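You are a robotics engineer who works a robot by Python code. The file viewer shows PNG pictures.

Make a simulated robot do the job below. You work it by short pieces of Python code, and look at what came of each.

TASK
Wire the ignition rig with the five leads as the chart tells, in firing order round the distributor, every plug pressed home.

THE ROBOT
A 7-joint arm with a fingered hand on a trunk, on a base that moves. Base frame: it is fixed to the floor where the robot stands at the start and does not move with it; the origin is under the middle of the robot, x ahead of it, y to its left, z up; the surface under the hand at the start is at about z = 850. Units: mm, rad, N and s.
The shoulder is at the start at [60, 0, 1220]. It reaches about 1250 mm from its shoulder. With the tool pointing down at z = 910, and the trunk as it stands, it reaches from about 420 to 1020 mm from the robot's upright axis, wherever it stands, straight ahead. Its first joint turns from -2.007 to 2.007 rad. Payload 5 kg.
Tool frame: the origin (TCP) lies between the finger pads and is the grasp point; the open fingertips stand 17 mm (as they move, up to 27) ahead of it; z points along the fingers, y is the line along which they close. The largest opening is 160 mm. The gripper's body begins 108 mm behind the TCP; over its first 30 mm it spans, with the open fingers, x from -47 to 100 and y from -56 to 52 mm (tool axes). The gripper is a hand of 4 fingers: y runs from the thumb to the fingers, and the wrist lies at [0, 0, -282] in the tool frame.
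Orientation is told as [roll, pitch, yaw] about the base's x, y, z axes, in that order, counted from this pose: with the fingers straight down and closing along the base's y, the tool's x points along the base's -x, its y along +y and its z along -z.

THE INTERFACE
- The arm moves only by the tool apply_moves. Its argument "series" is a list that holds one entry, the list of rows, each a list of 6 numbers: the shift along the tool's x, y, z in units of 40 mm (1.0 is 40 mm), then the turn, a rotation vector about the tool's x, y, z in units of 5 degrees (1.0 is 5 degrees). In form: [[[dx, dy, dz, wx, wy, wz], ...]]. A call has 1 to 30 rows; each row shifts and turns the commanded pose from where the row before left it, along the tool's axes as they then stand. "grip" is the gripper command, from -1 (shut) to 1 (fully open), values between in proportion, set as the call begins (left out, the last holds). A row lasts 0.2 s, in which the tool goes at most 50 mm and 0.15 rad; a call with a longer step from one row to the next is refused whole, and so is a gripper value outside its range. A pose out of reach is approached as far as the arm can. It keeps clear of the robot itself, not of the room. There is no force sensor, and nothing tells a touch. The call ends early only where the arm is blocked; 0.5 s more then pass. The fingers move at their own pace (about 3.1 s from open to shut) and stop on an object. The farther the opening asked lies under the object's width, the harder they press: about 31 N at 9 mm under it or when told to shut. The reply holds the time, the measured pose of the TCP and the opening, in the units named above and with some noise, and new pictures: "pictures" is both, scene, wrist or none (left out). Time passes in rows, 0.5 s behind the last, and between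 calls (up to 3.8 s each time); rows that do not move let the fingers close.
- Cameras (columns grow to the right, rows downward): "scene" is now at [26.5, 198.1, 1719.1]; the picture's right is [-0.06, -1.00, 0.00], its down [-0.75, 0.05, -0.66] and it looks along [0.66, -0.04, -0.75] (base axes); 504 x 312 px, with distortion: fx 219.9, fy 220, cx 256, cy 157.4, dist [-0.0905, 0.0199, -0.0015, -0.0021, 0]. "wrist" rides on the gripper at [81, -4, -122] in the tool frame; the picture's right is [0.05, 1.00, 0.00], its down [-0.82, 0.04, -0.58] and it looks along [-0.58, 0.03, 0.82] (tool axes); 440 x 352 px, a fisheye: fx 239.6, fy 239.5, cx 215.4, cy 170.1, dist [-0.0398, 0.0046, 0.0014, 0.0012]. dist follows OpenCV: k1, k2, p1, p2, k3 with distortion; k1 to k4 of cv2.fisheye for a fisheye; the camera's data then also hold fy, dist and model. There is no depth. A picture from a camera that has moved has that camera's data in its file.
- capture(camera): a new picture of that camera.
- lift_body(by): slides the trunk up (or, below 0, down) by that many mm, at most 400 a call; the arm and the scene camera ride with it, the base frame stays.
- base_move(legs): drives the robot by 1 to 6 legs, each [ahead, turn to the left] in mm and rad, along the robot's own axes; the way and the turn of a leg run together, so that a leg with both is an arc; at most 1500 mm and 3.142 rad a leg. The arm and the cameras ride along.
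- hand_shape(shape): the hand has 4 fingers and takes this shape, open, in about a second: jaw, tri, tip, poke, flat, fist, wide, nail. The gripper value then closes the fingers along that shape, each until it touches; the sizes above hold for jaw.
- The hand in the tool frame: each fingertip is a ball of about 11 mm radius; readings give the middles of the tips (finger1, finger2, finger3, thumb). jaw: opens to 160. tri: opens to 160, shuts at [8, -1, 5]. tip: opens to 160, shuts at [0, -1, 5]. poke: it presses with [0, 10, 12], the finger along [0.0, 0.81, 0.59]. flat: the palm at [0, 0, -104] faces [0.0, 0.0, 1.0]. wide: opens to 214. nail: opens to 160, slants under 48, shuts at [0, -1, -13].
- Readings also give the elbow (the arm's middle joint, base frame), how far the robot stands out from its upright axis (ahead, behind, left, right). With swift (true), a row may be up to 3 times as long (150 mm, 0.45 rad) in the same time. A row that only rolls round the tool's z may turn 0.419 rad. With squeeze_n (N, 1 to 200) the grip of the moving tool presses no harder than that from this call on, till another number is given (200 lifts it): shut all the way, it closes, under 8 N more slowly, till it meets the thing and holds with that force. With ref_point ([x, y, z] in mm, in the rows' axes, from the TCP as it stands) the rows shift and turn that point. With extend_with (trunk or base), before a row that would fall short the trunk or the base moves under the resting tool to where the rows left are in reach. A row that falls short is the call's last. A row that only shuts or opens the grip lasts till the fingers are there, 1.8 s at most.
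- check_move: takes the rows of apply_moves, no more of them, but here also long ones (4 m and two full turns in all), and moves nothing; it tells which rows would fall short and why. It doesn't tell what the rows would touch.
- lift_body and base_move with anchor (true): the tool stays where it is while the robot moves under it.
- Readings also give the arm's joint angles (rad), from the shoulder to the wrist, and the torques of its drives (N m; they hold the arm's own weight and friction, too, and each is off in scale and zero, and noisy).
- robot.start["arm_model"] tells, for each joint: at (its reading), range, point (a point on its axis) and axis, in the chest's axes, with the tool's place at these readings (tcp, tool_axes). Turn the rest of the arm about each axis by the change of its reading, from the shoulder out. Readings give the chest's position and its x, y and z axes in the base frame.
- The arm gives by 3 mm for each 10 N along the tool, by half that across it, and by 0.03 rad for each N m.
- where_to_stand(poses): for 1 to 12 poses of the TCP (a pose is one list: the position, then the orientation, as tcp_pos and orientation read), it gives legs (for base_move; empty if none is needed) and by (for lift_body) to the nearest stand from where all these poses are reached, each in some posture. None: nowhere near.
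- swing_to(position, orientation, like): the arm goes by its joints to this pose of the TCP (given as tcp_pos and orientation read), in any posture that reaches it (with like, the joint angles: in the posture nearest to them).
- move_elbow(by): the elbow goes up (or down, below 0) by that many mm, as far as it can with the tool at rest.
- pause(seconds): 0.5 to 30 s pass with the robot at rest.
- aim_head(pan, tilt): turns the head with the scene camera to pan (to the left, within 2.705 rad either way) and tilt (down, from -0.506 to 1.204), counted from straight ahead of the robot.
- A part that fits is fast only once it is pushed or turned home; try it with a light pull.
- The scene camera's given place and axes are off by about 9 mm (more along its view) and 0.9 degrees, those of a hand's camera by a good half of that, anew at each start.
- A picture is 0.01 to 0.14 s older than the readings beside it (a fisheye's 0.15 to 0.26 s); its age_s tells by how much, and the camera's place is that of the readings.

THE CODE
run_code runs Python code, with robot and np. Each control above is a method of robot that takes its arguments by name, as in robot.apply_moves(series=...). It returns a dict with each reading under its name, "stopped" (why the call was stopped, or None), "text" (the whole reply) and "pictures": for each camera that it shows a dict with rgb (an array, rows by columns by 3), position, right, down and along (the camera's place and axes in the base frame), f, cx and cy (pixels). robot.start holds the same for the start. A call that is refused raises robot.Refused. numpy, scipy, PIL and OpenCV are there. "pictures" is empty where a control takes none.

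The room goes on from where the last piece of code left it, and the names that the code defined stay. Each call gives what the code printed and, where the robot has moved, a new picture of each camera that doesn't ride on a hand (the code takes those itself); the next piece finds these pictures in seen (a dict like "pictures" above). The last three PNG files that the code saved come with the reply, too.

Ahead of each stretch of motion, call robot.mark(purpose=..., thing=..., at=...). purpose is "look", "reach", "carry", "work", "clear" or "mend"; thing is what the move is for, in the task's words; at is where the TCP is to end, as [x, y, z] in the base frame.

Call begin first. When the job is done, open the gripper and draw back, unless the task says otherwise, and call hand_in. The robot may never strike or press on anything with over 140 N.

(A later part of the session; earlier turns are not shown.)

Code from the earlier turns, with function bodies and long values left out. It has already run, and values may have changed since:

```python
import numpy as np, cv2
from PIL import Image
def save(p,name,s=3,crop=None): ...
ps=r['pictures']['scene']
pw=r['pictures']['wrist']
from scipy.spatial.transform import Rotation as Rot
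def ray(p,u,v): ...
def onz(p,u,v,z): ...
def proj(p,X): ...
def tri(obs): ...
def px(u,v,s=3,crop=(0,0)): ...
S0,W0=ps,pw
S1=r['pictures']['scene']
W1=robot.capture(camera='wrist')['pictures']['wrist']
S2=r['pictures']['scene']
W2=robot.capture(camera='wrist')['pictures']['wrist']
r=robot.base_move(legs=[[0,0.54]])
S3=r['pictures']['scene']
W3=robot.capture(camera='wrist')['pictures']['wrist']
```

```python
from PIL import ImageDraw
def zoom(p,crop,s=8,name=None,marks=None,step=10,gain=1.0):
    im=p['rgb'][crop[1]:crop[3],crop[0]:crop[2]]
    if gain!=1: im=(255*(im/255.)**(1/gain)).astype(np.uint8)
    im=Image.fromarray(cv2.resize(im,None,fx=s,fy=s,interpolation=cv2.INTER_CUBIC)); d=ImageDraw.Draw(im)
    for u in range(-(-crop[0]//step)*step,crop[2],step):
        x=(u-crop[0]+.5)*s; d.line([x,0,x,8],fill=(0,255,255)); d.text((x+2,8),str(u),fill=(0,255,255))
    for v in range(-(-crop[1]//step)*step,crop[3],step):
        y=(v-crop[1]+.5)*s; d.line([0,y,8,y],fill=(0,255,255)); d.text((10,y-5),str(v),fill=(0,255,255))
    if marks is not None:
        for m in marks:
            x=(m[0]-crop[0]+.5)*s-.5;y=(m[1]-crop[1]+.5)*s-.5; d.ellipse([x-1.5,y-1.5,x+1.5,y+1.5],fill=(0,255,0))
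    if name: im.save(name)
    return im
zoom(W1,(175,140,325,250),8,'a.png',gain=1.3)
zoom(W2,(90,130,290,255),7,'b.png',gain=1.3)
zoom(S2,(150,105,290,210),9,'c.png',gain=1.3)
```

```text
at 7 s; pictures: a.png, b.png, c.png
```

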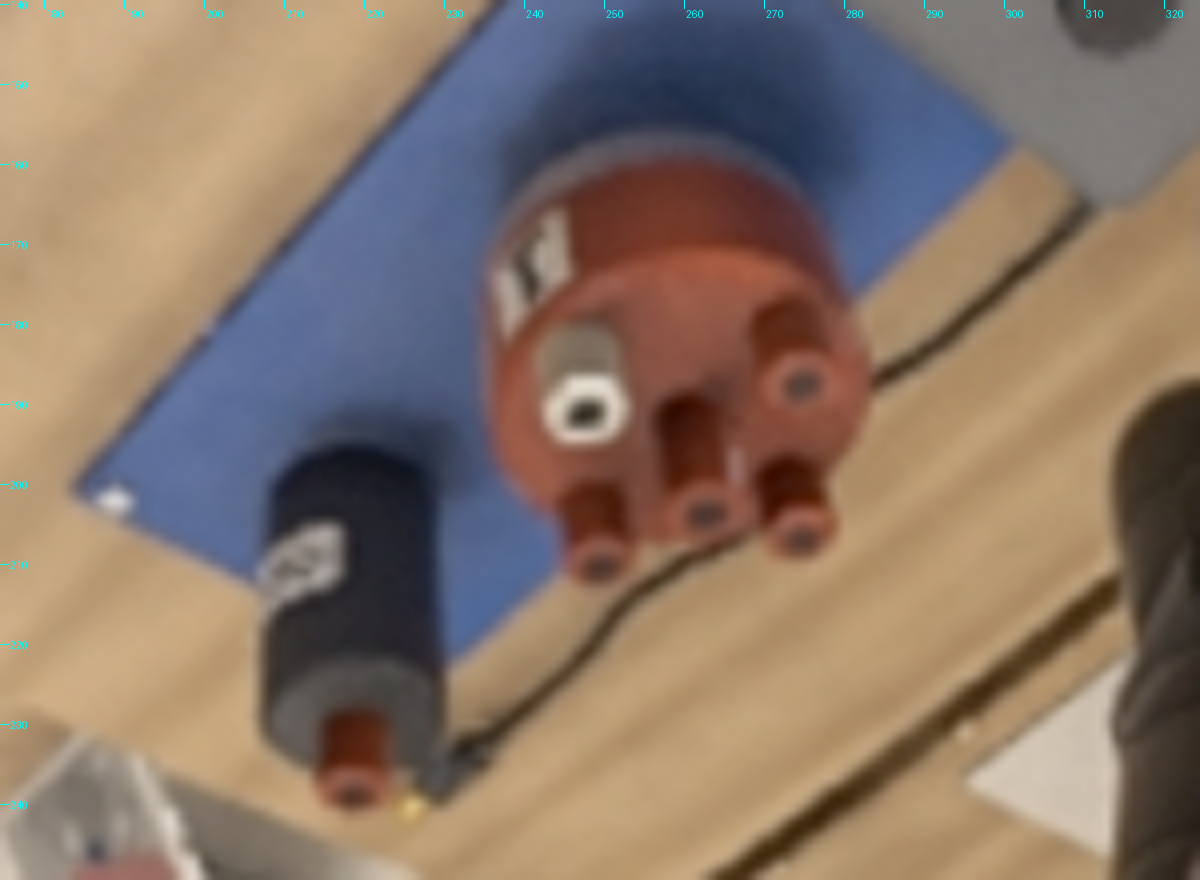

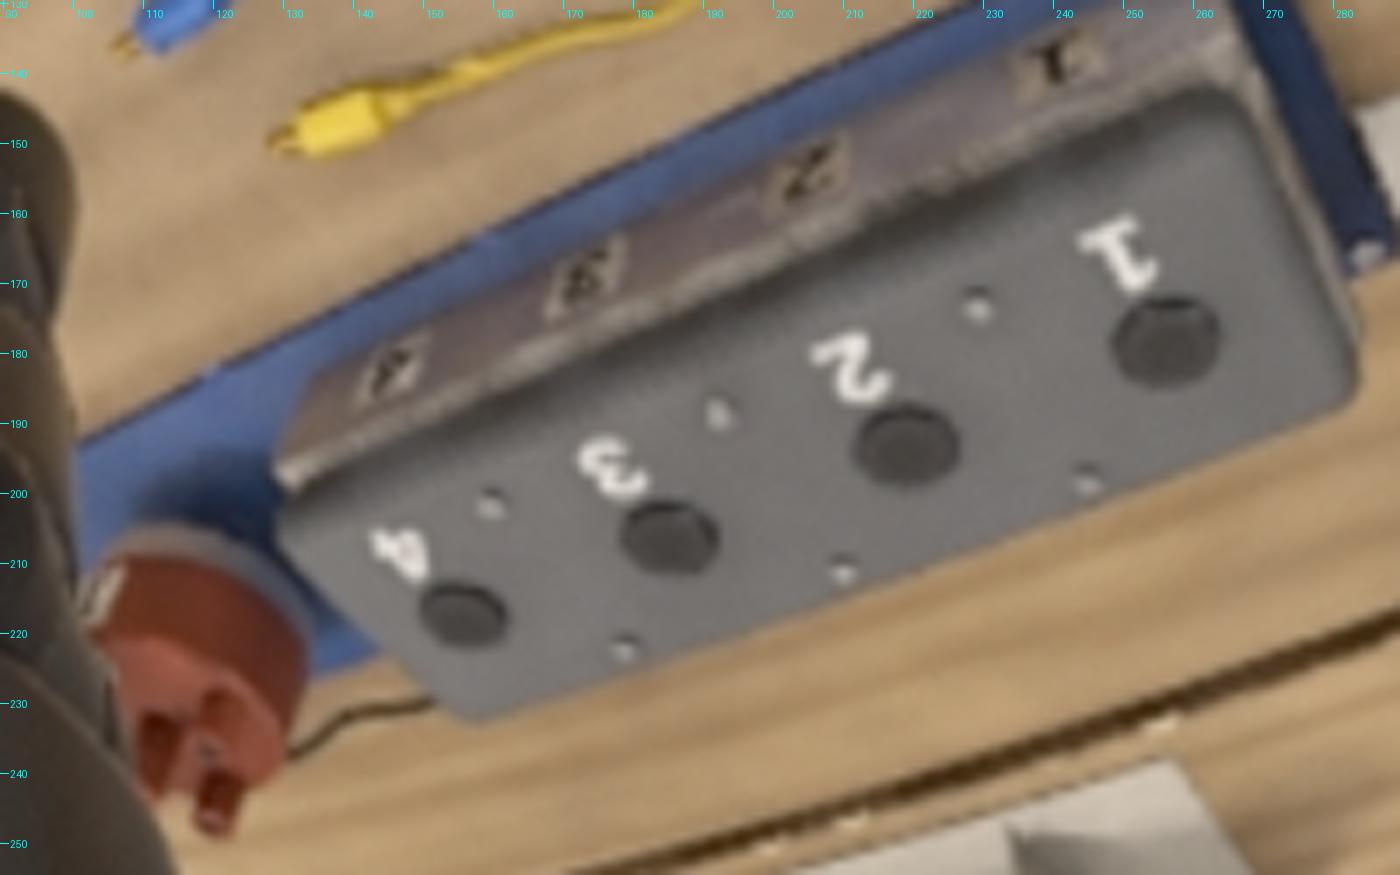

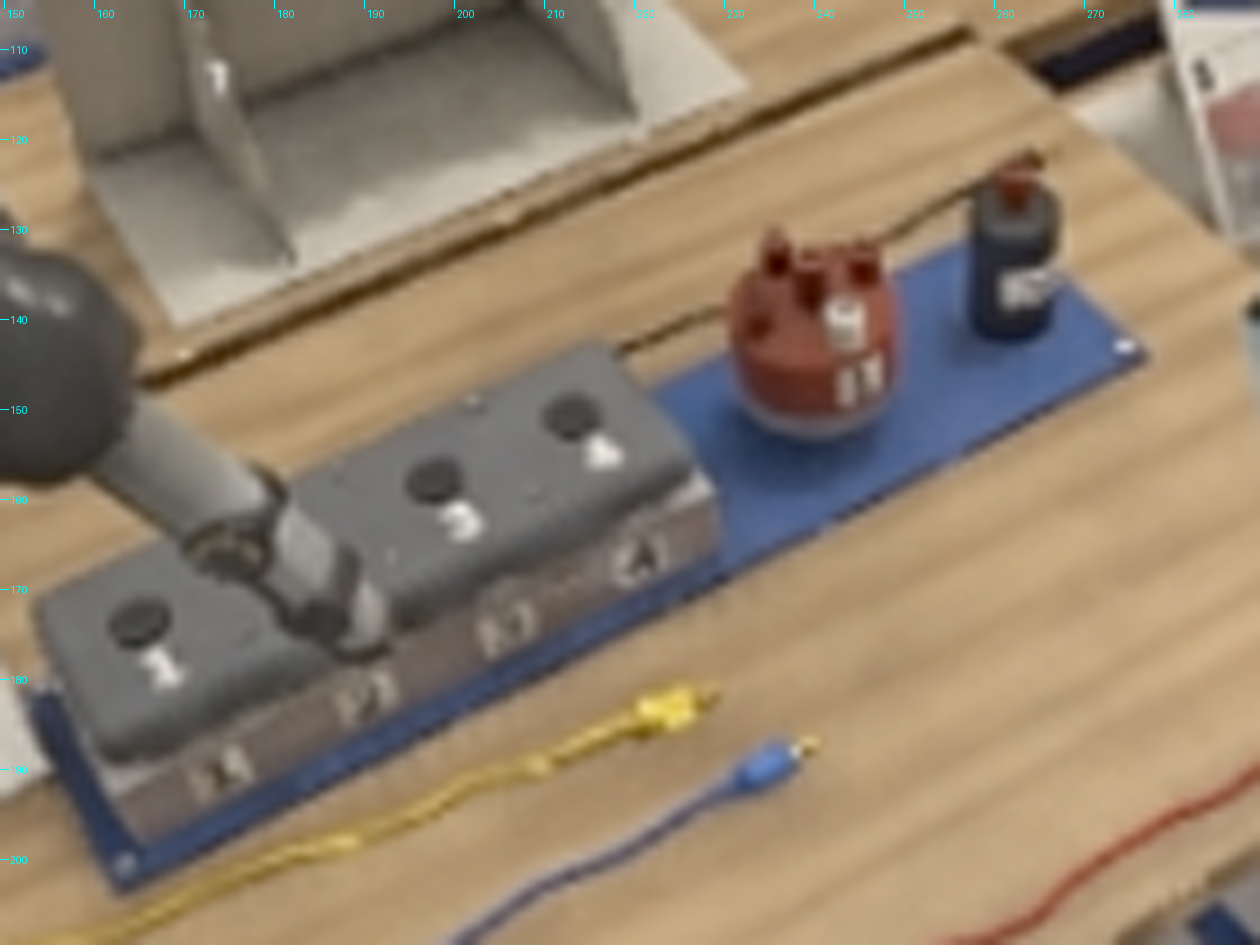

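```python
from scipy.optimize import least_squares
PIC={'S0':S0,'S1':S1,'S2':S2,'S3':S3,'W0':W0,'W1':W1,'W2':W2,'W3':W3}
OBS=[]
def add(n,**k):
    for c,uv in k.items(): OBS.append((n,c,*uv))
za=lambda u,v:px(u,v,8,(175,140)); zb=lambda u,v:px(u,v,7,(90,130)); zc=lambda u,v:px(u,v,9,(150,105)); z0=lambda u,v:px(u,v,8,(195,85))
add('h1',S0=z0(205,344),S1=px(266,732),S2=zc(140,623),S3=px(763,419),W0=px(465,770),W1=px(1187,146),W2=zb(1165,342))
add('h2',S0=z0(315,305),S1=px(321,678),S3=px(812,416),W0=px(398,780),W1=px(1116,232),W2=zb(906,445))
add('h3',S0=z0(422,271),S1=px(370,629),S2=zc(435,481),S3=px(860,414),W1=px(1034,323),W2=zb(669,538))
add('h4',S0=z0(522,238),S1=px(416,584),S2=zc(571,416),W1=px(944,417),W2=zb(463,614))
add('t1',W1=za(586,411),S2=zc(845,315),S1=px(506,510))
add('tL',W1=za(801,384),W2=zb(208,752))
add('tB',W1=za(801,538),W2=zb(213,821),S2=zc(775,238))
add('tc',W1=za(706,512),S2=zc(812,258))
add('tR',W1=za(600,565),S2=zc(865,247))
add('coil',W1=za(352,795),S2=zc(1015,178),S1=px(549,436))
add('scrFR',W1=za(115,499),S2=zc(1124,346),S1=px(610,482))
add('scrFL',W1=px(1103,6),W2=px(795,360),S2=zc(125,862),S1=px(298,826))
add('b1',W1=px(1123,145),W2=zb(979,308)); add('b2',W1=px(1043,237),W2=zb(719,414)); add('b3',W1=px(952,335),W2=zb(491,505))
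add('b4',W1=px(1183,231),W2=zb(1088,483)); add('b5',W1=px(1107,317),W2=zb(844,571))
add('gP',S0=px(503,627),S2=px(308,870),S3=px(523,609),W0=px(773,301))
add('gS',S0=px(783,509),S1=px(514,812),S2=px(652,665),S3=px(837,591),W2=px(426,185))
add('rS',S0=px(678,575),S2=px(521,776),S3=px(698,621),W0=px(398,388))
add('rP',S1=px(731,575),S3=px(1112,603),W0=px(22,577),W1=px(303,389),W2=px(72,418))
add('bS',S0=px(610,526),S2=px(442,713),S3=px(660,547),W0=px(548,510),W2=px(884,129))
add('bP',S0=px(828,444),S1=px(536,683),S2=zc(765,765),W1=px(683,178),W2=px(345,397))
add('yS',S0=px(484,503),S2=px(287,696),S3=px(561,483),W0=px(822,578),W2=px(1152,240))
add('yP',S0=px(802,428),S1=px(490,677),S2=zc(668,708),W1=px(786,202),W2=zb(340,123))
add('corner',S0=px(423,718),S3=px(425,667),W0=px(922,131))
def corr(p,c,e=None):
    q=dict(p); R=np.stack([p['right'],p['down'],p['along']],1)
    U,_,Vt=np.linalg.svd(R); R=U@Vt
    pos=np.array(p['position'])+R@c[:3]; R=R@Rot.from_rotvec(c[3:6]).as_matrix()
    if e is not None:
        pos=pos+e[:3]; R=Rot.from_rotvec(e[3:6]).as_matrix()@R
    q['position']=pos; q['right'],q['down'],q['along']=R.T; return q
SIG={}
def BA(verbose=True):
    global PT,CW,CS,ERR
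    names=sorted({o[0] for o in OBS}); pics=sorted({o[1] for o in OBS})
    X0=np.array([PT[n] if n in PT else tri([(PIC[o[1]],o[2],o[3]) for o in OBS if o[0]==n])[0] for n in names])
    by={c:[(names.index(o[0]),o[2],o[3]) for o in OBS if o[1]==c] for c in pics}
    def f(x):
        cw,cs=x[:6],x[6:12]; E=x[12:12+6*len(pics)].reshape(-1,6); X=x[12+6*len(pics):].reshape(-1,3); res=[]
        for i,c in enumerate(pics):
            q=corr(PIC[c],cs if c[0]=='S' else cw,E[i]); a=np.array(by[c])
            res.append(((proj(q,X[a[:,0].astype(int)])-a[:,1:])/0.4).ravel())
            s=SIG.get(c,(0.5,0.002)); res.append(E[i]/np.array([s[0]]*3+[s[1]]*3))
        res.append(cw/np.array([3,3,4,.007,.007,.007])); res.append(cs/np.array([5,5,8,.012,.012,.012]))
        return np.concatenate(res)
    x0=np.concatenate([CW,CS,np.concatenate([ERR.get(c,np.zeros(6)) for c in pics]),X0.ravel()])
    s=least_squares(f,x0,loss='soft_l1',f_scale=2,x_scale='jac'); x=s.x
    CW,CS=x[:6],x[6:12]; ERR=dict(zip(pics,x[12:12+6*len(pics)].reshape(-1,6))); X=x[12+6*len(pics):].reshape(-1,3)
    PT.update(dict(zip(names,X)))
    cov=np.linalg.inv(s.jac.T@s.jac); sd=np.sqrt(np.diag(cov))
    if verbose:
        print('cost',s.cost,len(s.fun),'CW',CW[:3],CW[3:]*1000,'sd',sd[:3],sd[3:6]*1000,'CS',CS[:3],CS[3:]*1000)
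        for i,n in enumerate(names):
            e=[round(float(np.linalg.norm(proj(cp(o[1]),X[i])[0]-o[2:])),1) for o in OBS if o[0]==n]
            print(n,X[i],'bench',toB(X[i]),sd[12+6*len(pics)+3*i:][:3],e)
def cp(c):
    return corr(PIC[c],CS if c[0]=='S' else CW,ERR.get(c))
TH=0.41
RB=Rot.from_rotvec([0,0,TH]).as_matrix()
toB=lambda X:RB.T@np.array(X,float); frB=lambda X:RB@np.array(X,float)
PT={};CW=np.zeros(6);CS=np.zeros(6);ERR={}
for c in ['S0','S1','S2','W0','W1','W2']: SIG[c]=(1.0,0.002)
BA()
```

```text
cost 41.74670387094011 248 CW [ 1.2 -3.  -1.2] [-11.9  -1.2  -4.1] sd [2.6 3.  3.6] [4.5 4.3 3.9] CS [ 5.2 -7.5  4.3] [-3.1 13.8  1.3]
b1 [915.4 261.3 942.1] bench [ 943.7 -125.3  942.1] [4.3 3.5 4.6] [0.1, 0.1]
b2 [948.1 187.  943. ] bench [ 944.  -206.4  943. ] [4.4 3.4 4.6] [0.1, 0.1]
b3 [980.5 112.5 943.2] bench [ 944.1 -287.6  943.2] [4.5 3.4 4.8] [0.1, 0.1]
b4 [981.  291.3 943.7] bench [1015.8 -123.9  943.7] [4.7 3.8 4.7] [0.1, 0.1]
b5 [1014.2  217.1  942.7] bench [1016.7 -205.2  942.7] [4.8 3.7 4.8] [0.2, 0.2]
bP [849.2  15.5 856.2] bench [ 785.  -324.3  856.2] [4.  3.  4.9] [0.6, 0.9, 0.4, 0.4, 0.3]
bS [684.2 394.3 863. ] bench [784.6  88.9 863. ] [3.8 3.4 4.6] [0.4, 0.4, 0.5, 0.6, 0.5]
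coil [1155.5 -178.1  965.9] bench [ 988.8 -623.9  965.9] [7.9 4.8 7. ] [0.1, 0.7, 0.3]
corner [383.8 629.3 843.5] bench [602.9 424.1 843.5] [3.7 4.4 6.9] [0.3, 0.4, 0.1]
gP [513.9 542.  851.6] bench [687.3 292.2 851.6] [3.8 3.7 5.7] [0.3, 0.0, 0.1, 0.1]
gS [704.1 111.  860.9] bench [ 689.9 -178.9  860.9] [3.5 2.8 4.9] [0.6, 0.3, 0.1, 0.3, 0.3]
h1 [930.3 312.1 942.8] bench [977.6 -84.6 942.8] [4.3 3.6 4.4] [0.2, 0.4, 0.1, 0.4, 0.2, 0.2, 0.0]
h2 [963.9 238.4 942.6] bench [ 979.1 -165.6  942.6] [4.4 3.6 4.5] [0.4, 0.3, 0.4, 0.3, 0.0, 0.4]
h3 [996.3 164.9 943.6] bench [ 979.4 -245.9  943.6] [4.6 3.5 4.7] [0.2, 0.2, 0.1, 0.5, 0.1, 0.2]
h4 [1029.9   91.1  942.5] bench [ 980.8 -326.9  942.5] [4.8 3.5 4.9] [0.3, 0.3, 0.3, 0.1, 0.1]
rP [ 830.6 -298.2  852.2] bench [ 642.9 -604.6  852.2] [4.1 3.6 5.5] [0.6, 0.5, 0.4, 0.1, 0.3]
rS [583.4 286.3 862.4] bench [649.2  30.1 862.4] [3.4 3.1 4.8] [0.5, 0.5, 0.1, 0.2]
scrFL [847.4 340.4 856.4] bench [912.9 -25.6 856.4] [4.4 3.8 5.1] [0.1, 0.1, 0.5, 0.4]
scrFR [1113.6 -242.1  848.9] bench [ 924.8 -665.9  848.9] [7.3 5.  7.8] [0.1, 0.3, 0.1]
t1 [1065.8  -63.4  956.2] bench [ 952.2 -483.   956.2] [8.1 4.  8.9] [0.1, 0.2, 0.1]
tB [1127.6  -32.3  962.1] bench [1021.3 -479.2  962.1] [6.  3.8 5.5] [0.2, 0.3, 0.1]
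tL [1076.1  -13.2  966.7] bench [ 981.6 -441.1  966.7] [5.4 3.6 5.3] [0.1, 0.2]
tR [1111.5  -81.1  960.6] bench [ 987.  -517.4  960.6] [12.9  5.2 12.8] [0.1, 0.3]
tc [1107.2  -50.1  961.7] bench [ 995.5 -487.3  961.7] [15.8  5.  15.9] [0.1, 0.2]
yP [892.   63.8 858.9] bench [ 843.5 -297.1  858.9] [4.2 3.2 4.9] [0.5, 0.6, 0.2, 0.2, 0.2]
yS [741.4 614.7 863.9] bench [925.  268.3 863.9] [4.6 4.2 4.9] [0.7, 0.4, 0.6, 0.4, 0.5]
at 7 s; pictures: none, as the robot has not moved
```

```python
TH=0.423
RB=Rot.from_rotvec([0,0,TH]).as_matrix()
for n in PT: print(n,toB(PT[n]))
for uv in [za(412,805),za(455,775),za(490,745),za(640,595),za(880,380),za(1085,210)]: print('black',toB(onz(cp('W1'),*uv,853)))
print('plate rear',toB(onz(cp('W1'),*za(1010,148),855)),toB(onz(cp('W1'),*za(455,660),855)))
print('block rear',toB(onz(cp('W1'),*za(1115,205),940)),toB(onz(cp('W1'),*px(1248,175),940)))
print('chart',[toB(tri([(cp('S2'),*px(*a)),(cp('S3'),*px(*b))])[0]) for a,b in [((28,527),(459,290)),((466,572),(722,452))]], toB(tri([(cp('S0'),*px(575,265)),(cp('S3'),*px(713,278)),(cp('S1'),*px(22,652))][:2])[0]))
print('stand',[toB(tri([(cp('S2'),*px(*a)),(cp('W2'),*px(*b))])[0]) for a,b in [((505,421),(772,716)),((699,344),(458,803))]])
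print('poster',[toB(tri([(cp('S1'),*px(*a)),(cp('W1'),*px(*b))])[0]) for a,b in [((633,431),(558,697)),((545,297),(677,916)),((677,207),(500,990))]])
robot.mark(purpose='reach',thing='black lead',at=[1230,-160,900])
r=robot.hand_shape(shape='tip'); print(r['text'])
w=robot.capture(camera='wrist')['pictures']['wrist']; save(w,'w.png',2)
s=robot.capture(camera='scene')['pictures']['scene']; zoom(s,(90,110,210,200),8,'s.png')
```

```text
b1 [ 942.  -137.6  942.1]
b2 [ 941.3 -218.6  943. ]
b3 [ 940.3 -299.9  943.2]
b4 [1014.1 -137.   943.7]
b5 [1014.  -218.4  942.7]
bP [ 780.7 -334.5  856.2]
bS [785.7  78.7 863. ]
coil [ 980.6 -636.7  965.9]
corner [608.3 416.2 843.5]
gP [691.1 283.3 851.6]
gS [ 687.6 -187.8  860.9]
h1 [976.4 -97.3 942.8]
h2 [ 976.8 -178.3  942.6]
h3 [ 976.1 -258.6  943.6]
h4 [ 976.5 -339.7  942.5]
rP [ 635.  -612.9  852.2]
rS [649.5  21.6 862.4]
scrFL [912.5 -37.4 856.4]
scrFR [ 916.  -677.9  848.9]
t1 [ 945.9 -495.3  956.2]
tB [1015.  -492.4  962.1]
tL [ 975.8 -453.8  966.7]
tR [ 980.2 -530.2  960.6]
tc [ 989.1 -500.2  961.7]
yP [ 839.6 -308.   858.9]
yS [928.4 256.2 863.9]
black [1089.4 -745.5  853. ]
black [1091.1 -721.5  853. ]
black [1090.5 -700.1  853. ]
black [1081.9 -608.6  853. ]
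black [1081.1 -493.   853. ]
black [1087.5 -408.2  853. ]
plate rear [1049.5 -407.3  855. ] [1049.  -668.8  855. ]
block rear [1022.4 -379.6  940. ] [1030.1  -62.8  940. ]
chart [array([1203.5,  423.8, 1074.4]), array([1006.5,  -22.6,  835.2])] [1131.5  -23.6 1119.9]
stand [array([1280.2, -199.2,  848.7]), array([1280.5, -626.2,  842.9])]
poster [array([ 994.6, -838.2,  800.1]), array([1208.8, -901.9,  994.4]), array([ 1181.5, -1306.7,  1008.3])]
clock: 8.3
tcp_pos: [450.6, 448.5, 1178.6]
orientation: [0.0, -0.001, 0.42]
grip_width: 159.8
shape: tip
fingertips: [[29.8, 123.0, -12.8], [0.3, 89.3, 5.9], [-29.2, 123.2, -12.9], [0.1, -92.9, 4.4]]
joint angles: [-0.578, 0.321, 0.351, 1.861, -0.131, 0.983, -0.585]
joint torques: [-0.52, -25.66, 1.52, -15.52, -0.04, 0.3, -0.04]
elbow: [376.9, 46.1, 1680.3]
trunk travel left (down, up): [-575.0, 415.0]
robot x, y, heading: [229.0, -145.9, 0.42]
stands out: [510.0, 310.0, 594.0, 350.0]
chest position: [227.8, -148.7, 1219.6]
chest axes: [[0.9134, 0.407, -0.0001], [-0.407, 0.9134, -0.0003], [-0.0001, 0.0003, 1.0]]
head pan, tilt: [-0.063, 0.85]
at 8 s; pictures: scene, w.png, s.png
```

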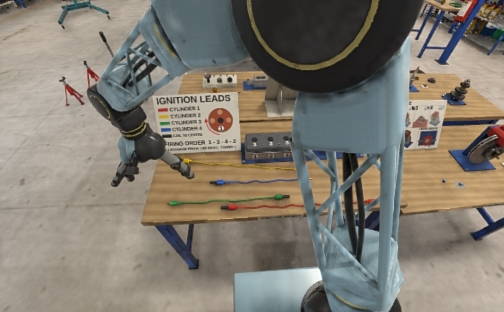

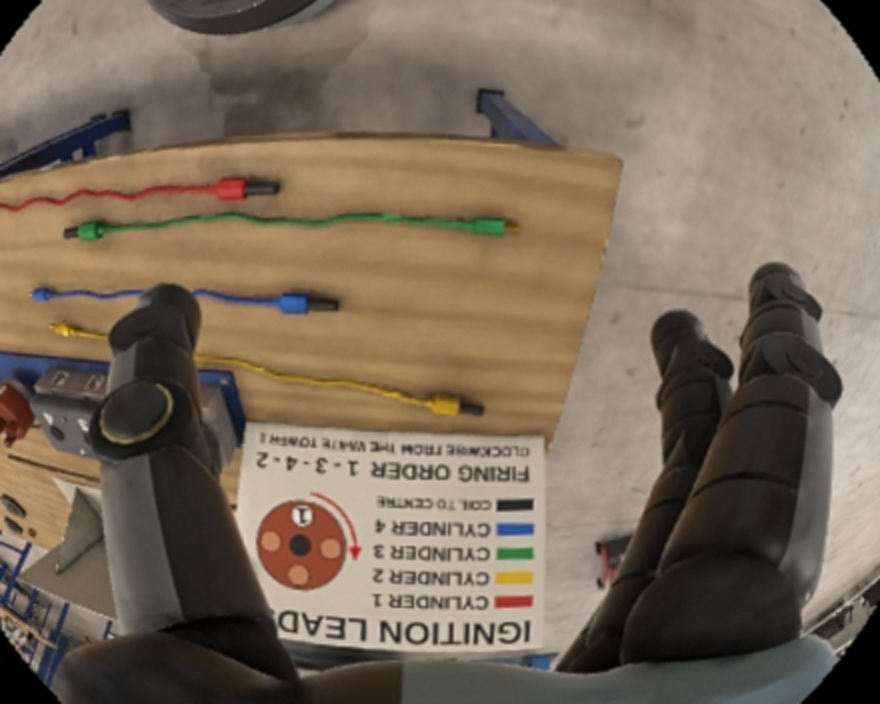

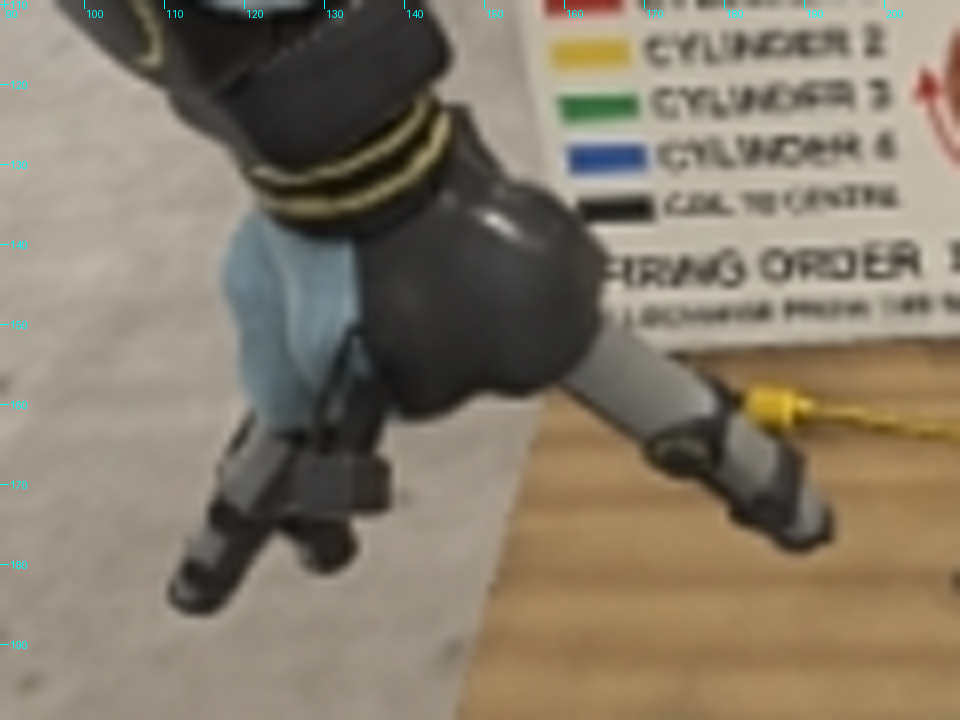

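```python
np.set_printoptions(precision=2,suppress=True,linewidth=170)
AM=robot.start['arm_model']; Q0=np.array(AM['at']); AP=np.array(AM['point']); AX=np.array(AM['axis']); AX/=np.linalg.norm(AX,axis=1)[:,None]; RNG=np.array(AM['range'])
RD=np.diag([-1.,1,-1])
def R_of(o): return Rot.from_euler('xyz',o).as_matrix()@RD
def o_of(R): return Rot.from_matrix(R@RD).as_euler('xyz')
ST=r
def fk(q,st=None,full=False):
    st=st or ST
    R=np.eye(3);t=np.zeros(3);pts=[];axs=[]
    for i in range(7):
        pts.append(R@AP[i]+t);axs.append(R@AX[i])
        Ri=Rot.from_rotvec(AX[i]*(q[i]-Q0[i])).as_matrix()
        t=t+R@(AP[i]-Ri@AP[i]); R=R@Ri
    C=np.array(st['chest axes']).T; c=np.array(st['chest position'])
    P=C@(R@np.array(AM['tcp'])+t)+c; RR=C@R@np.array(AM['tool_axes']).T
    if full: return P,RR,np.array(pts)@C.T+c,np.array(axs)@C.T
    return P,RR
def ik(P,R,q,n=100,pull=0.0):
    q=np.array(q,float)
    for _ in range(n):
        p,Rr,pts,axs=fk(q,full=True)
        e=np.concatenate([(P-p)/300,Rot.from_matrix(R@Rr.T).as_rotvec()])
        J=np.concatenate([np.cross(axs,p-pts).T/300,axs.T]); Ji=J.T@np.linalg.inv(J@J.T+1e-4*np.eye(6))
        mid=RNG.mean(1);h=(RNG[:,1]-RNG[:,0])/2
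        dq=Ji@e+(np.eye(7)-Ji@J)@(-pull*((q-mid)/h)**5)
        q=np.clip(q+dq*min(1,.3/max(abs(dq).max(),1e-9)),RNG[:,0],RNG[:,1])
        if pull==0 and np.linalg.norm(e)<1e-4: break
    return q,np.linalg.norm(e)
print(fk(ST['joint angles']),R_of(ST['orientation']))
d2=np.pi/180
def Rpick(psi,beta):
    # psi: bench heading of the pin (deg); hand leans back by beta toward the cable, camera on cable side
    p=np.array([np.cos(psi*d2),np.sin(psi*d2),0]);dn=np.array([0,0,-1.]);b=beta*d2
    z=np.sin(b)*p+np.cos(b)*dn; x=-np.cos(b)*p+np.sin(b)*dn
    return RB@np.stack([x,np.cross(z,x),z],1)
def Rins(phi,a):
    # phi: bench heading in which the hand points; a: tilt from vertical, camera up
    f=np.array([np.cos(phi*d2),np.sin(phi*d2),0]);dn=np.array([0,0,-1.]);b=a*d2
    z=np.sin(b)*f+np.cos(b)*dn; x=np.cos(b)*f-np.sin(b)*dn
    return RB@np.stack([x,np.cross(z,x),z],1)
def interp(P0,R0,P1,R1,dl=40,da=0.13,n=None):
    rv=Rot.from_matrix(R0.T@R1).as_rotvec()
    n=n or int(max(1,np.ceil(np.linalg.norm(P1-P0)/dl),np.ceil(np.linalg.norm(rv)/da)))
    return [(P0+(P1-P0)*k/n,R0@Rot.from_rotvec(rv*k/n).as_matrix()) for k in range(1,n+1)]
def rows_of(P,R,path):
    rows=[]
    for P1,R1 in path:
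        rows.append([float(v) for v in np.concatenate([R.T@(P1-P)/40,Rot.from_matrix(R.T@R1).as_rotvec()/(5*d2)])]); P,R=P1,R1
    return rows
def sim(keys,q=None):
    q=np.array(ST['joint angles'] if q is None else q); P,R=fk(q)
    for P1,R1 in keys:
        worst=0
        for p_,r_ in interp(P,R,P1,R1):
            q,e=ik(p_,r_,q,6,pull=0.1); q,e=ik(p_,r_,q); worst=max(worst,e)
        print(toB(P1).round(),q,round(worst,3),'elbow',toB(fk(q,full=True)[2][3]).round()); P,R=P1,R1
    return q
keys=[(frB([786,79,950]),Rpick(90,25)),(frB([786,79,865]),Rpick(90,25)),(frB([800,-100,1050]),Rins(-90,20)),(frB([976,-340,1000]),Rins(-45,65)),
 (frB([781,-335,1000]),Rpick(0,0)),(frB([781,-335,865]),Rpick(-90,15)),(frB([850,-400,1050]),Rins(90,20)),(frB([900,-450,1050]),Rins(20,45)),(frB([1015,-492,1000]),Rins(-45,70))]
sim(keys)
P,R=np.array(ST['tcp_pos']),R_of(ST['orientation'])
c=robot.check_move(series=[rows_of(P,R,keys[:4])]); print(c['text'])
```

```text
(array([ 449.35,  448.23, 1178.5 ]), array([[-0.91, -0.41, -0.  ],
       [-0.41,  0.91, -0.  ],
       [ 0.  , -0.  , -1.  ]])) [[-0.91 -0.41  0.  ]
 [-0.41  0.91  0.  ]
 [-0.    0.   -1.  ]]
[786.  79. 950.] [ 0.38  0.94  0.94  1.95 -0.67  0.47 -2.3 ] 0.0 elbow [ 607. -353. 1495.]
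[786.  79. 865.] [ 0.34  1.08  0.87  1.93 -0.89  0.4  -2.16] 0.0 elbow [ 644. -352. 1431.]
[ 800. -100. 1050.] [ 0.29  0.73  0.89  1.87 -0.93  1.2  -2.08] 0.0 elbow [ 555. -299. 1573.]
[ 976. -340. 1000.] [ 0.11  0.83  0.29  1.98 -2.11  1.1  -2.03] 0.0 elbow [ 602. -264. 1526.]
[ 781. -335. 1000.] [ 0.61  0.58  0.54  2.01 -0.47  0.67 -1.35] 0.0 elbow [ 467. -387. 1618.]
[ 781. -335.  865.] [-0.13  0.77 -0.22  2.03 -0.31  0.36  0.26] 0.0 elbow [ 582. -192. 1549.]
[ 850. -400. 1050.] [ 0.66  0.66  0.38  1.69  0.12  0.95 -0.42] 0.0 elbow [ 483. -427. 1588.]
[ 900. -450. 1050.] [ 1.15  0.74  0.82  2.02  1.04  0.13 -0.41] 0.0 elbow [ 380. -544. 1569.]
[1015. -492. 1000.] [ 0.95  1.44  1.2   1.88  0.39 -1.54  0.41] 0.0 elbow [ 528. -611. 1272.]
every row is in reach
fingertips at the last pose, as now bent (base frame): [[985.0, -24.0, 1034.0], [1001.0, 5.0, 999.0], [962.0, -15.0, 980.0], [1064.0, 177.0, 999.0]]
at 8 s; pictures: scene
```

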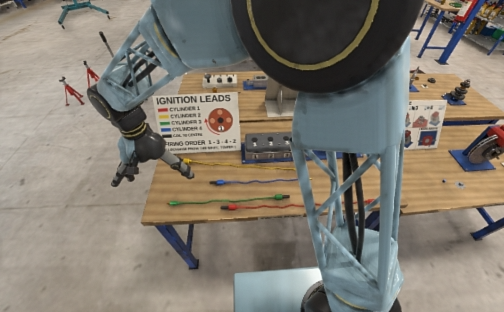

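```python
def shot(name,cam='wrist',n=6):
    L=[robot.capture(camera=cam) for _ in range(n)]
    P=[l['pictures'][cam] for l in L]; p=dict(P[-1])
    p['rgb']=np.mean([x['rgb'].astype(float) for x in P[1:]],0).round().astype(np.uint8)
    for k in ['position','right','down','along']: p[k]=np.mean([x[k] for x in P],0)
    PIC[name]=p; SIG[name]=(0.3,0.001)
    global LAST; LAST=L
    return p
def rollp(R,psi,g):
    # roll about the plug axis so that the finger side (+y) goes up by g degrees
    p=frB([np.cos(psi*d2),np.sin(psi*d2),0]); Ra=Rot.from_rotvec(p*g*d2).as_matrix()
    return Ra@R if (Ra@R)[2,1]>R[2,1] else Ra.T@R
def cur(): return np.array(ST['tcp_pos']),R_of(ST['orientation'])
def show():
    P,R=cur(); print('t',ST['clock'],'stop',ST['stopped'],'tcpB',toB(P),'grip',ST['grip_width'],'q',ST['joint angles'],'tips',ST['fingertips'],'tq',ST['joint torques'])
def mkpath(keys,dl=40,da=0.13):
    P,R=cur(); path=[]
    for k in keys:
        path+=interp(P,R,k[0],k[1],k[2] if len(k)>2 else dl,da); P,R=k[0],k[1]
    return path
def go(keys,grip=None,dl=40,da=0.13,extra=0,**kw):
    global ST
    P,R=cur(); rows=rows_of(P,R,mkpath(keys,dl,da))+[[0.]*6]*extra
    if grip is not None: kw['grip']=grip
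    for i in range(0,len(rows),30):
        ST=robot.apply_moves(series=[rows[i:i+30]],**kw)
        if ST['stopped']: print(ST['text']); break
    show()
G=lambda w:w/80-1
Rg=rollp(Rpick(90,25),90,7)
Pg=frB([785.7,78.7,863])
robot.mark(purpose='reach',thing='blue lead, spark plug end',at=[float(v) for v in Pg])
go([(Pg-75*Rg[:,2],Rg)],grip=G(48),dl=30,da=0.11)
p=shot('W4'); print(LAST[0].keys()); print([l['pictures']['wrist']['position'] for l in LAST]); save(p,'w.png',3)
```

```text
t 11.7 stop None tcpB [792.1   46.99 930.6 ] grip 49.4 q [0.36, 0.948, 0.834, 1.878, -0.363, 0.562, -2.59] tips [[29.7, 125.3, -15.0], [-0.4, 35.2, 6.0], [-29.7, 124.7, -15.8], [-0.4, -37.4, 4.3]] tq [-0.57, -32.72, 9.38, -8.04, 0.3, 0.19, -0.02]
dict_keys(['stopped', 'text', 'taken', 'pictures'])
[array([ 767.9,  260.2, 1005.1]), array([ 767.9,  260.2, 1005.1]), array([ 767.9,  260.2, 1005.1]), array([ 767.9,  260.2, 1005.1]), array([ 767.9,  260.2, 1005.1]), array([ 767.9,  260.2, 1005.1])]
at 12 s; pictures: scene, w.png
```

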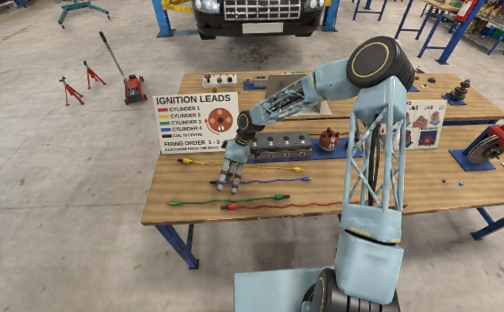

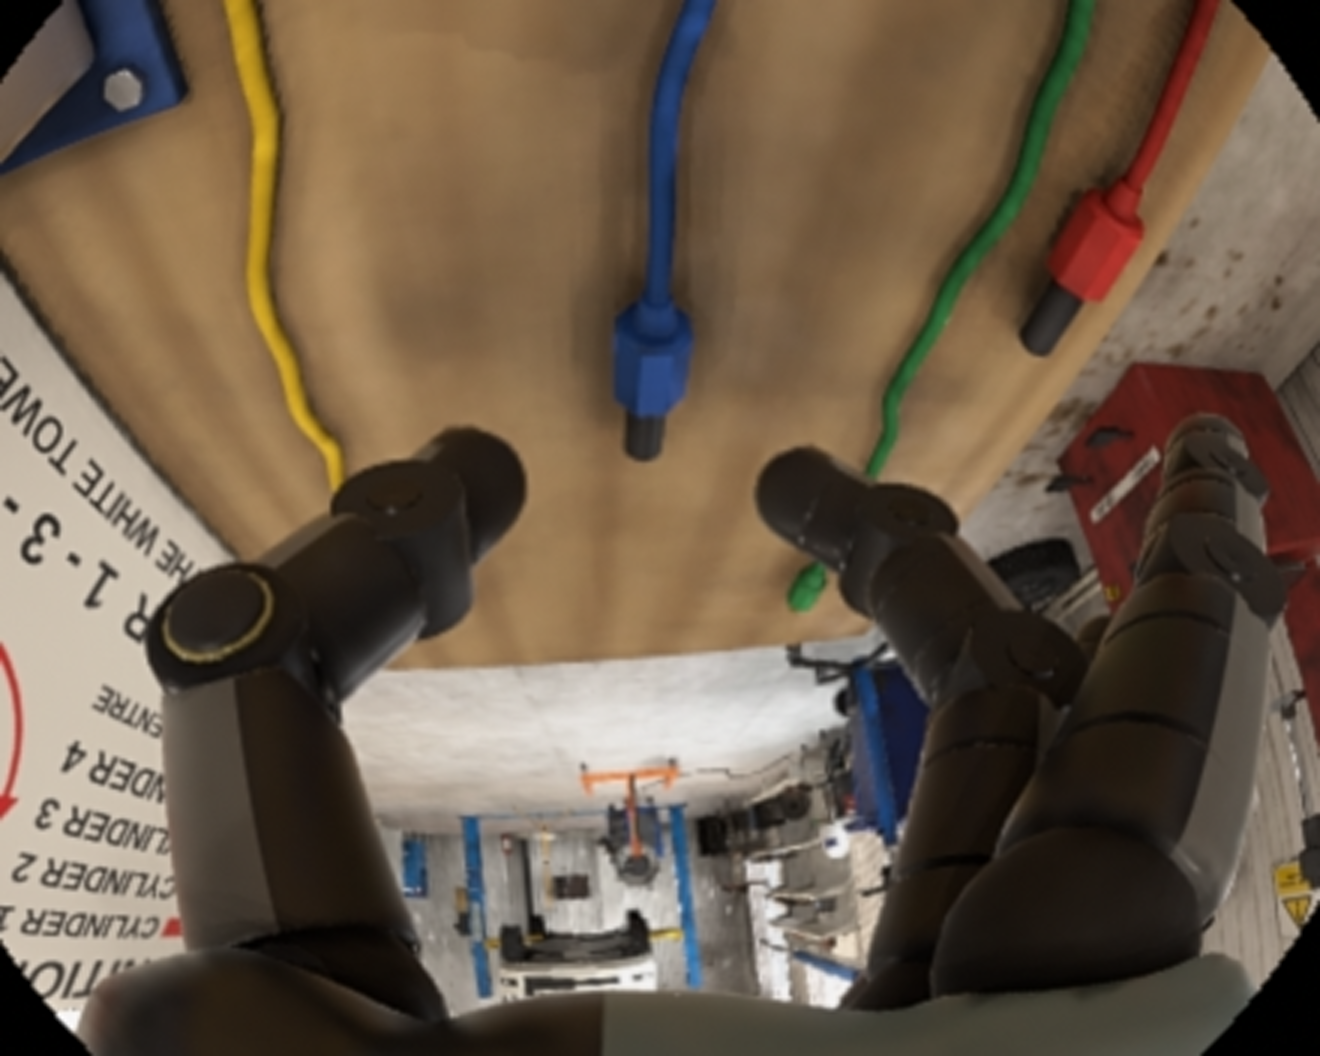

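```python
zoom(PIC['W4'],(130,85,300,200),7,'a.png',gain=1.6)
zoom(PIC['W2'],(275,20,330,60),16,'b.png',gain=1.3,step=5)
zoom(PIC['W3'],(100,80,200,165),12,'c.png',gain=1.3)
print(np.abs(LAST[0]['pictures']['wrist']['rgb'].astype(int)-LAST[1]['pictures']['wrist']['rgb']).mean())
P,R=cur(); p=PIC['W4']; print(R.T@(p['position']-P),R.T@p['right'],R.T@p['down'],R.T@p['along'])
```

```text
6.725817837465565
[  80.62   -5.89 -121.86] [0.05 1.   0.  ] [-0.82  0.04 -0.58] [-0.58  0.03  0.82]
at 12 s; pictures: a.png, b.png, c.png
```

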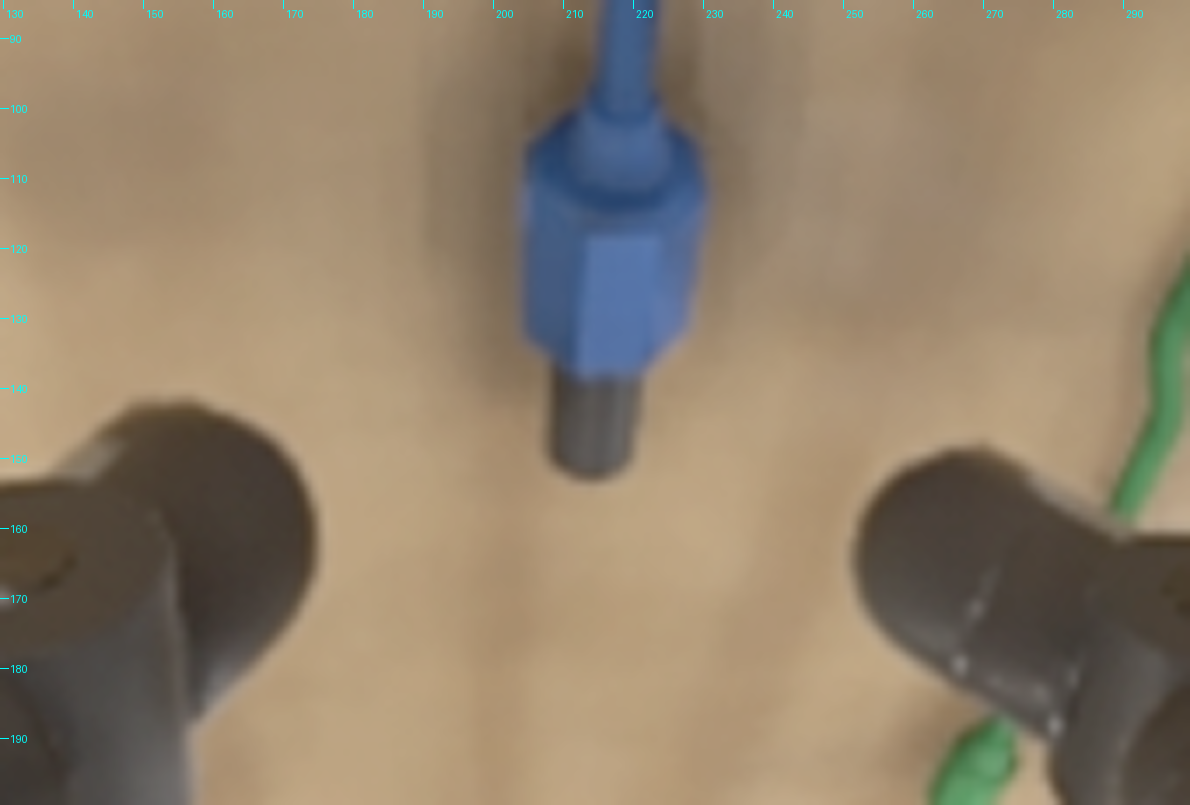

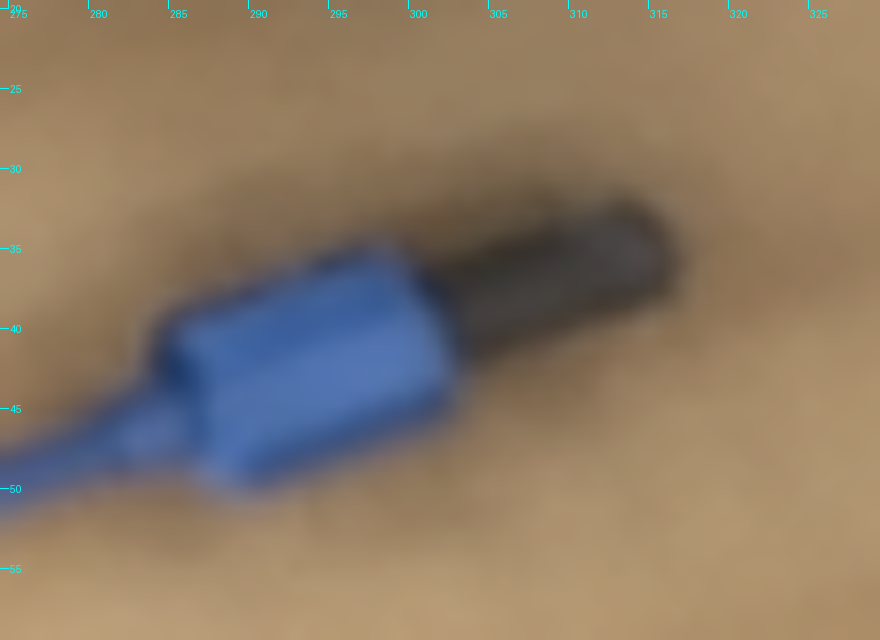

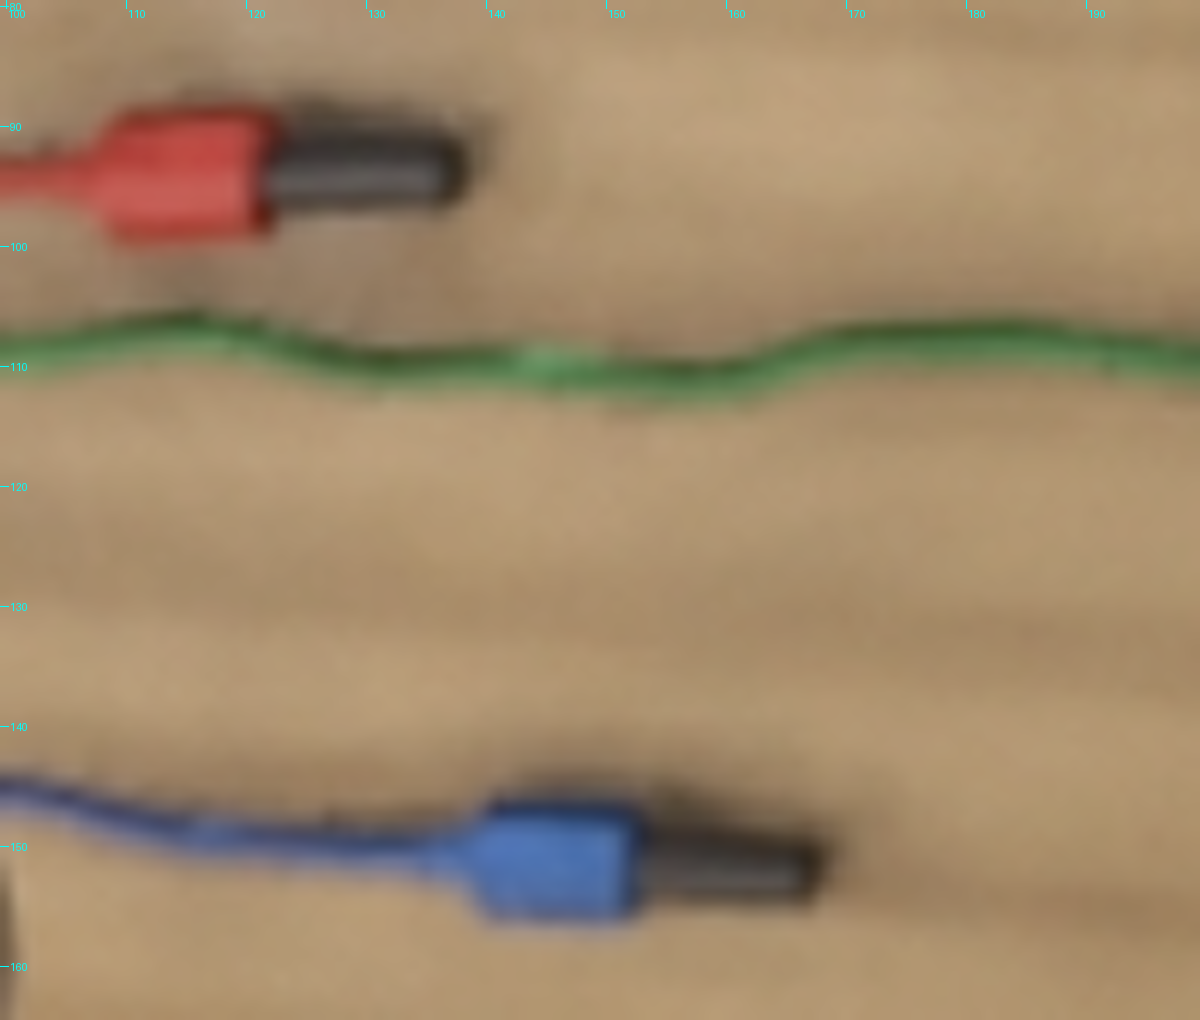

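```python
za=lambda u,v:px(u,v,7,(130,85)); zc=lambda u,v:px(u,v,12,(100,80)); zb=lambda u,v:px(u,v,16,(275,20))
add('bS',W4=za(612,246),W3=zc(556,861)); add('rS',W4=px(1097,246),W3=zc(188,175)); add('gP',W4=px(806,590),W3=px(489,227,2)); add('scrFL',W4=px(123,90))
add('gS',W3=px(91,231,2)); add('yS',W3=px(446,405,2))
add('bS_tip',W4=za(590,452),W3=zc(815,872),W2=zb(645,250))
add('rS_tip',W4=px(1038,341),W3=zc(455,170))
# fingertip balls as calibration targets: (picture, tool-frame position, pixel)
CAMT=None
def camT(p,st):
    P=np.array(st['tcp_pos']);R=R_of(st['orientation']); return R.T@(p['position']-P), Rot.from_matrix(R.T@np.stack([p['right'],p['down'],p['along']],1)).as_rotvec()
np.set_printoptions(precision=4)
print(camT(W0,robot.start)); print(camT(W3,{'tcp_pos':[450.1,448.5,1178.6],'orientation':[-0.002,-0.002,0.421]})); print(camT(W1,{'tcp_pos':[852.8,-12.8,1178.6],'orientation':[-0.001,0.003,-0.578]})); print(camT(w,r)); print(camT(PIC['W4'],ST))
print(w['position'],W3['position'],w['along'],W3['along'],w['right'],W3['right'])
np.set_printoptions(precision=2)
SIG['W3']=(0.5,0.001)
BA()
P,R=cur()
for t in [ST['fingertips'][1],ST['fingertips'][3],ST['fingertips'][0]]:
    print(t,proj(PIC['W4'],P+R@t),proj(cp('W4'),P+R@t))
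print('seen',za(965,557),za(195,530), 'radius px',(965-853)/7,(318-195)/7)
```

```text
(array([  79.7786,   -4.2785, -121.4842]), array([-0.4902, -0.4682,  1.4671]))
(array([  82.6149,   -3.2449, -123.0592]), array([-0.4909, -0.4658,  1.4685]))
(array([  81.0011,   -3.1716, -122.7544]), array([-0.4907, -0.4656,  1.4666]))
(array([  82.6941,   -2.9904, -122.9828]), array([-0.4901, -0.4673,  1.4682]))
(array([  80.6183,   -5.8852, -121.8571]), array([-0.4904, -0.4663,  1.4667]))
[ 376.2  412.  1301.5] [ 375.7  411.9 1301.5] [ 0.5157  0.2613 -0.816 ] [ 0.516   0.2617 -0.8157] [-0.453   0.8916 -0.0008] [-0.454   0.891  -0.0014]
cost 58.973791272373404 288 CW [ 2.64 -5.9  -4.84] [-12.05  -3.74  -7.31] sd [1.39 3.08 2.77] [3.06 3.05 2.85] CS [ 6.79 -7.4   1.73] [-5.02 10.83 -2.04]
b1 [910.18 263.05 943.92] bench [ 937.94 -133.76  943.92] [1.79 1.41 4.33] [0.1, 0.1]
b2 [942.82 189.11 944.96] bench [ 937.35 -214.58  944.96] [1.89 1.39 4.35] [0.1, 0.1]
b3 [975.31 114.93 945.35] bench [ 936.53 -295.56  945.35] [2.12 1.43 4.46] [0.1, 0.1]
b4 [975.45 293.12 945.26] bench [1009.8  -133.13  945.26] [2.15 1.66 4.44] [0.1, 0.1]
b5 [1008.74  219.15  944.43] bench [1009.79 -214.25  944.43] [2.29 1.61 4.47] [0.1, 0.2]
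bP [844.54  17.57 858.67] bench [ 777.31 -330.66  858.67] [1.75 1.32 4.49] [0.6, 0.8, 0.3, 0.3, 0.4]
bS [680.52 394.67 860.99] bench [782.55  80.53 860.99] [1.34 0.93 3.84] [0.5, 0.7, 0.7, 0.6, 1.0, 0.2, 0.9]
bS_tip [661.75 438.34 861.16] bench [783.36 128.06 861.16] [1.4  0.95 3.83] [0.2, 0.3, 0.2]
coil [1150.38 -174.49  968.32] bench [ 977.36 -631.34  968.32] [6.32 3.39 6.7 ] [0.1, 0.7, 0.3]
corner [378.04 629.06 844.26] bench [602.95 418.43 844.26] [1.85 2.57 6.57] [0.3, 0.4, 0.1]
gP [505.75 540.55 858.72] bench [683.07 285.3  858.72] [1.44 0.86 3.95] [0.4, 0.6, 0.4, 0.4, 0.3, 0.5]
gS [700.36 112.25 860.8 ] bench [ 684.7  -185.14  860.8 ] [1.46 1.13 4.3 ] [0.5, 0.4, 0.1, 0.2, 0.6, 0.3]
h1 [925.05 313.93 943.97] bench [972.39 -93.47 943.97] [1.71 1.36 4.16] [0.2, 0.4, 0.1, 0.4, 0.3, 0.2, 0.1]
h2 [958.7  240.45 944.04] bench [ 972.91 -174.28  944.04] [1.81 1.41 4.19] [0.4, 0.2, 0.4, 0.3, 0.1, 0.3]
h3 [990.98 167.09 945.44] bench [ 972.22 -254.43  945.44] [2.16 1.46 4.4 ] [0.2, 0.2, 0.1, 0.5, 0.1, 0.2]
h4 [1024.57   93.65  944.52] bench [ 972.71 -335.18  944.52] [2.47 1.52 4.55] [0.3, 0.3, 0.2, 0.1, 0.1]
rP [ 826.43 -295.38  855.72] bench [ 632.34 -608.59  855.72] [2.24 2.52 4.83] [0.6, 0.4, 0.3, 0.0, 0.3]
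rS [580.58 286.52 859.76] bench [647.03  22.94 859.76] [1.19 0.8  3.85] [0.4, 0.8, 0.3, 0.3, 0.2, 0.3]
rS_tip [560.9  330.01 859.02] bench [646.93  70.68 859.02] [1.38 0.84 3.88] [0.3, 0.6]
scrFL [841.33 341.6  859.94] bench [907.4  -33.87 859.94] [1.77 1.53 4.41] [0.5, 0.3, 0.4, 0.5, 0.2]
scrFR [1107.66 -238.12  852.92] bench [ 912.28 -671.82  852.92] [5.45 3.7  7.36] [0.1, 0.3, 0.1]
t1 [1061.41  -60.51  957.8 ] bench [ 943.02 -490.89  957.8 ] [6.74 2.48 8.54] [0.1, 0.2, 0.1]
tB [1122.09  -29.16  964.47] bench [1011.22 -487.21  964.47] [3.96 2.05 5.1 ] [0.2, 0.3, 0.2]
tL [1070.68  -10.19  969.13] bench [ 972.13 -448.8   969.13] [3.36 1.87 4.94] [0.1, 0.2]
tR [1106.97  -78.09  962.15] bench [ 977.35 -525.61  962.15] [11.66  4.06 12.32] [0.1, 0.3]
tc [1102.92  -47.18  962.88] bench [ 986.34 -495.76  962.88] [14.52  3.81 15.26] [0.1, 0.3]
yP [887.07  65.86 861.28] bench [ 835.92 -304.09  861.28] [1.86 1.31 4.52] [0.6, 0.6, 0.3, 0.2, 0.3]
yS [736.26 616.47 862.75] bench [924.43 259.9  862.75] [2.12 1.46 4.4 ] [0.8, 0.2, 0.5, 0.3, 0.6, 0.3]
[-0.4, 35.2, 6.0] [[272.17 160.94]] [[267.68 167.52]]
[-0.4, -37.4, 4.3] [[159.29 157.4 ]] [[158.07 163.55]]
[29.7, 125.3, -15.0] [[406.03 148.51]] [[400.63 156.48]]
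seen (267.42857142857144, 164.14285714285714) (157.42857142857142, 160.28571428571428) radius px 16.0 17.571428571428573
at 12 s; pictures: none, as the robot has not moved
```

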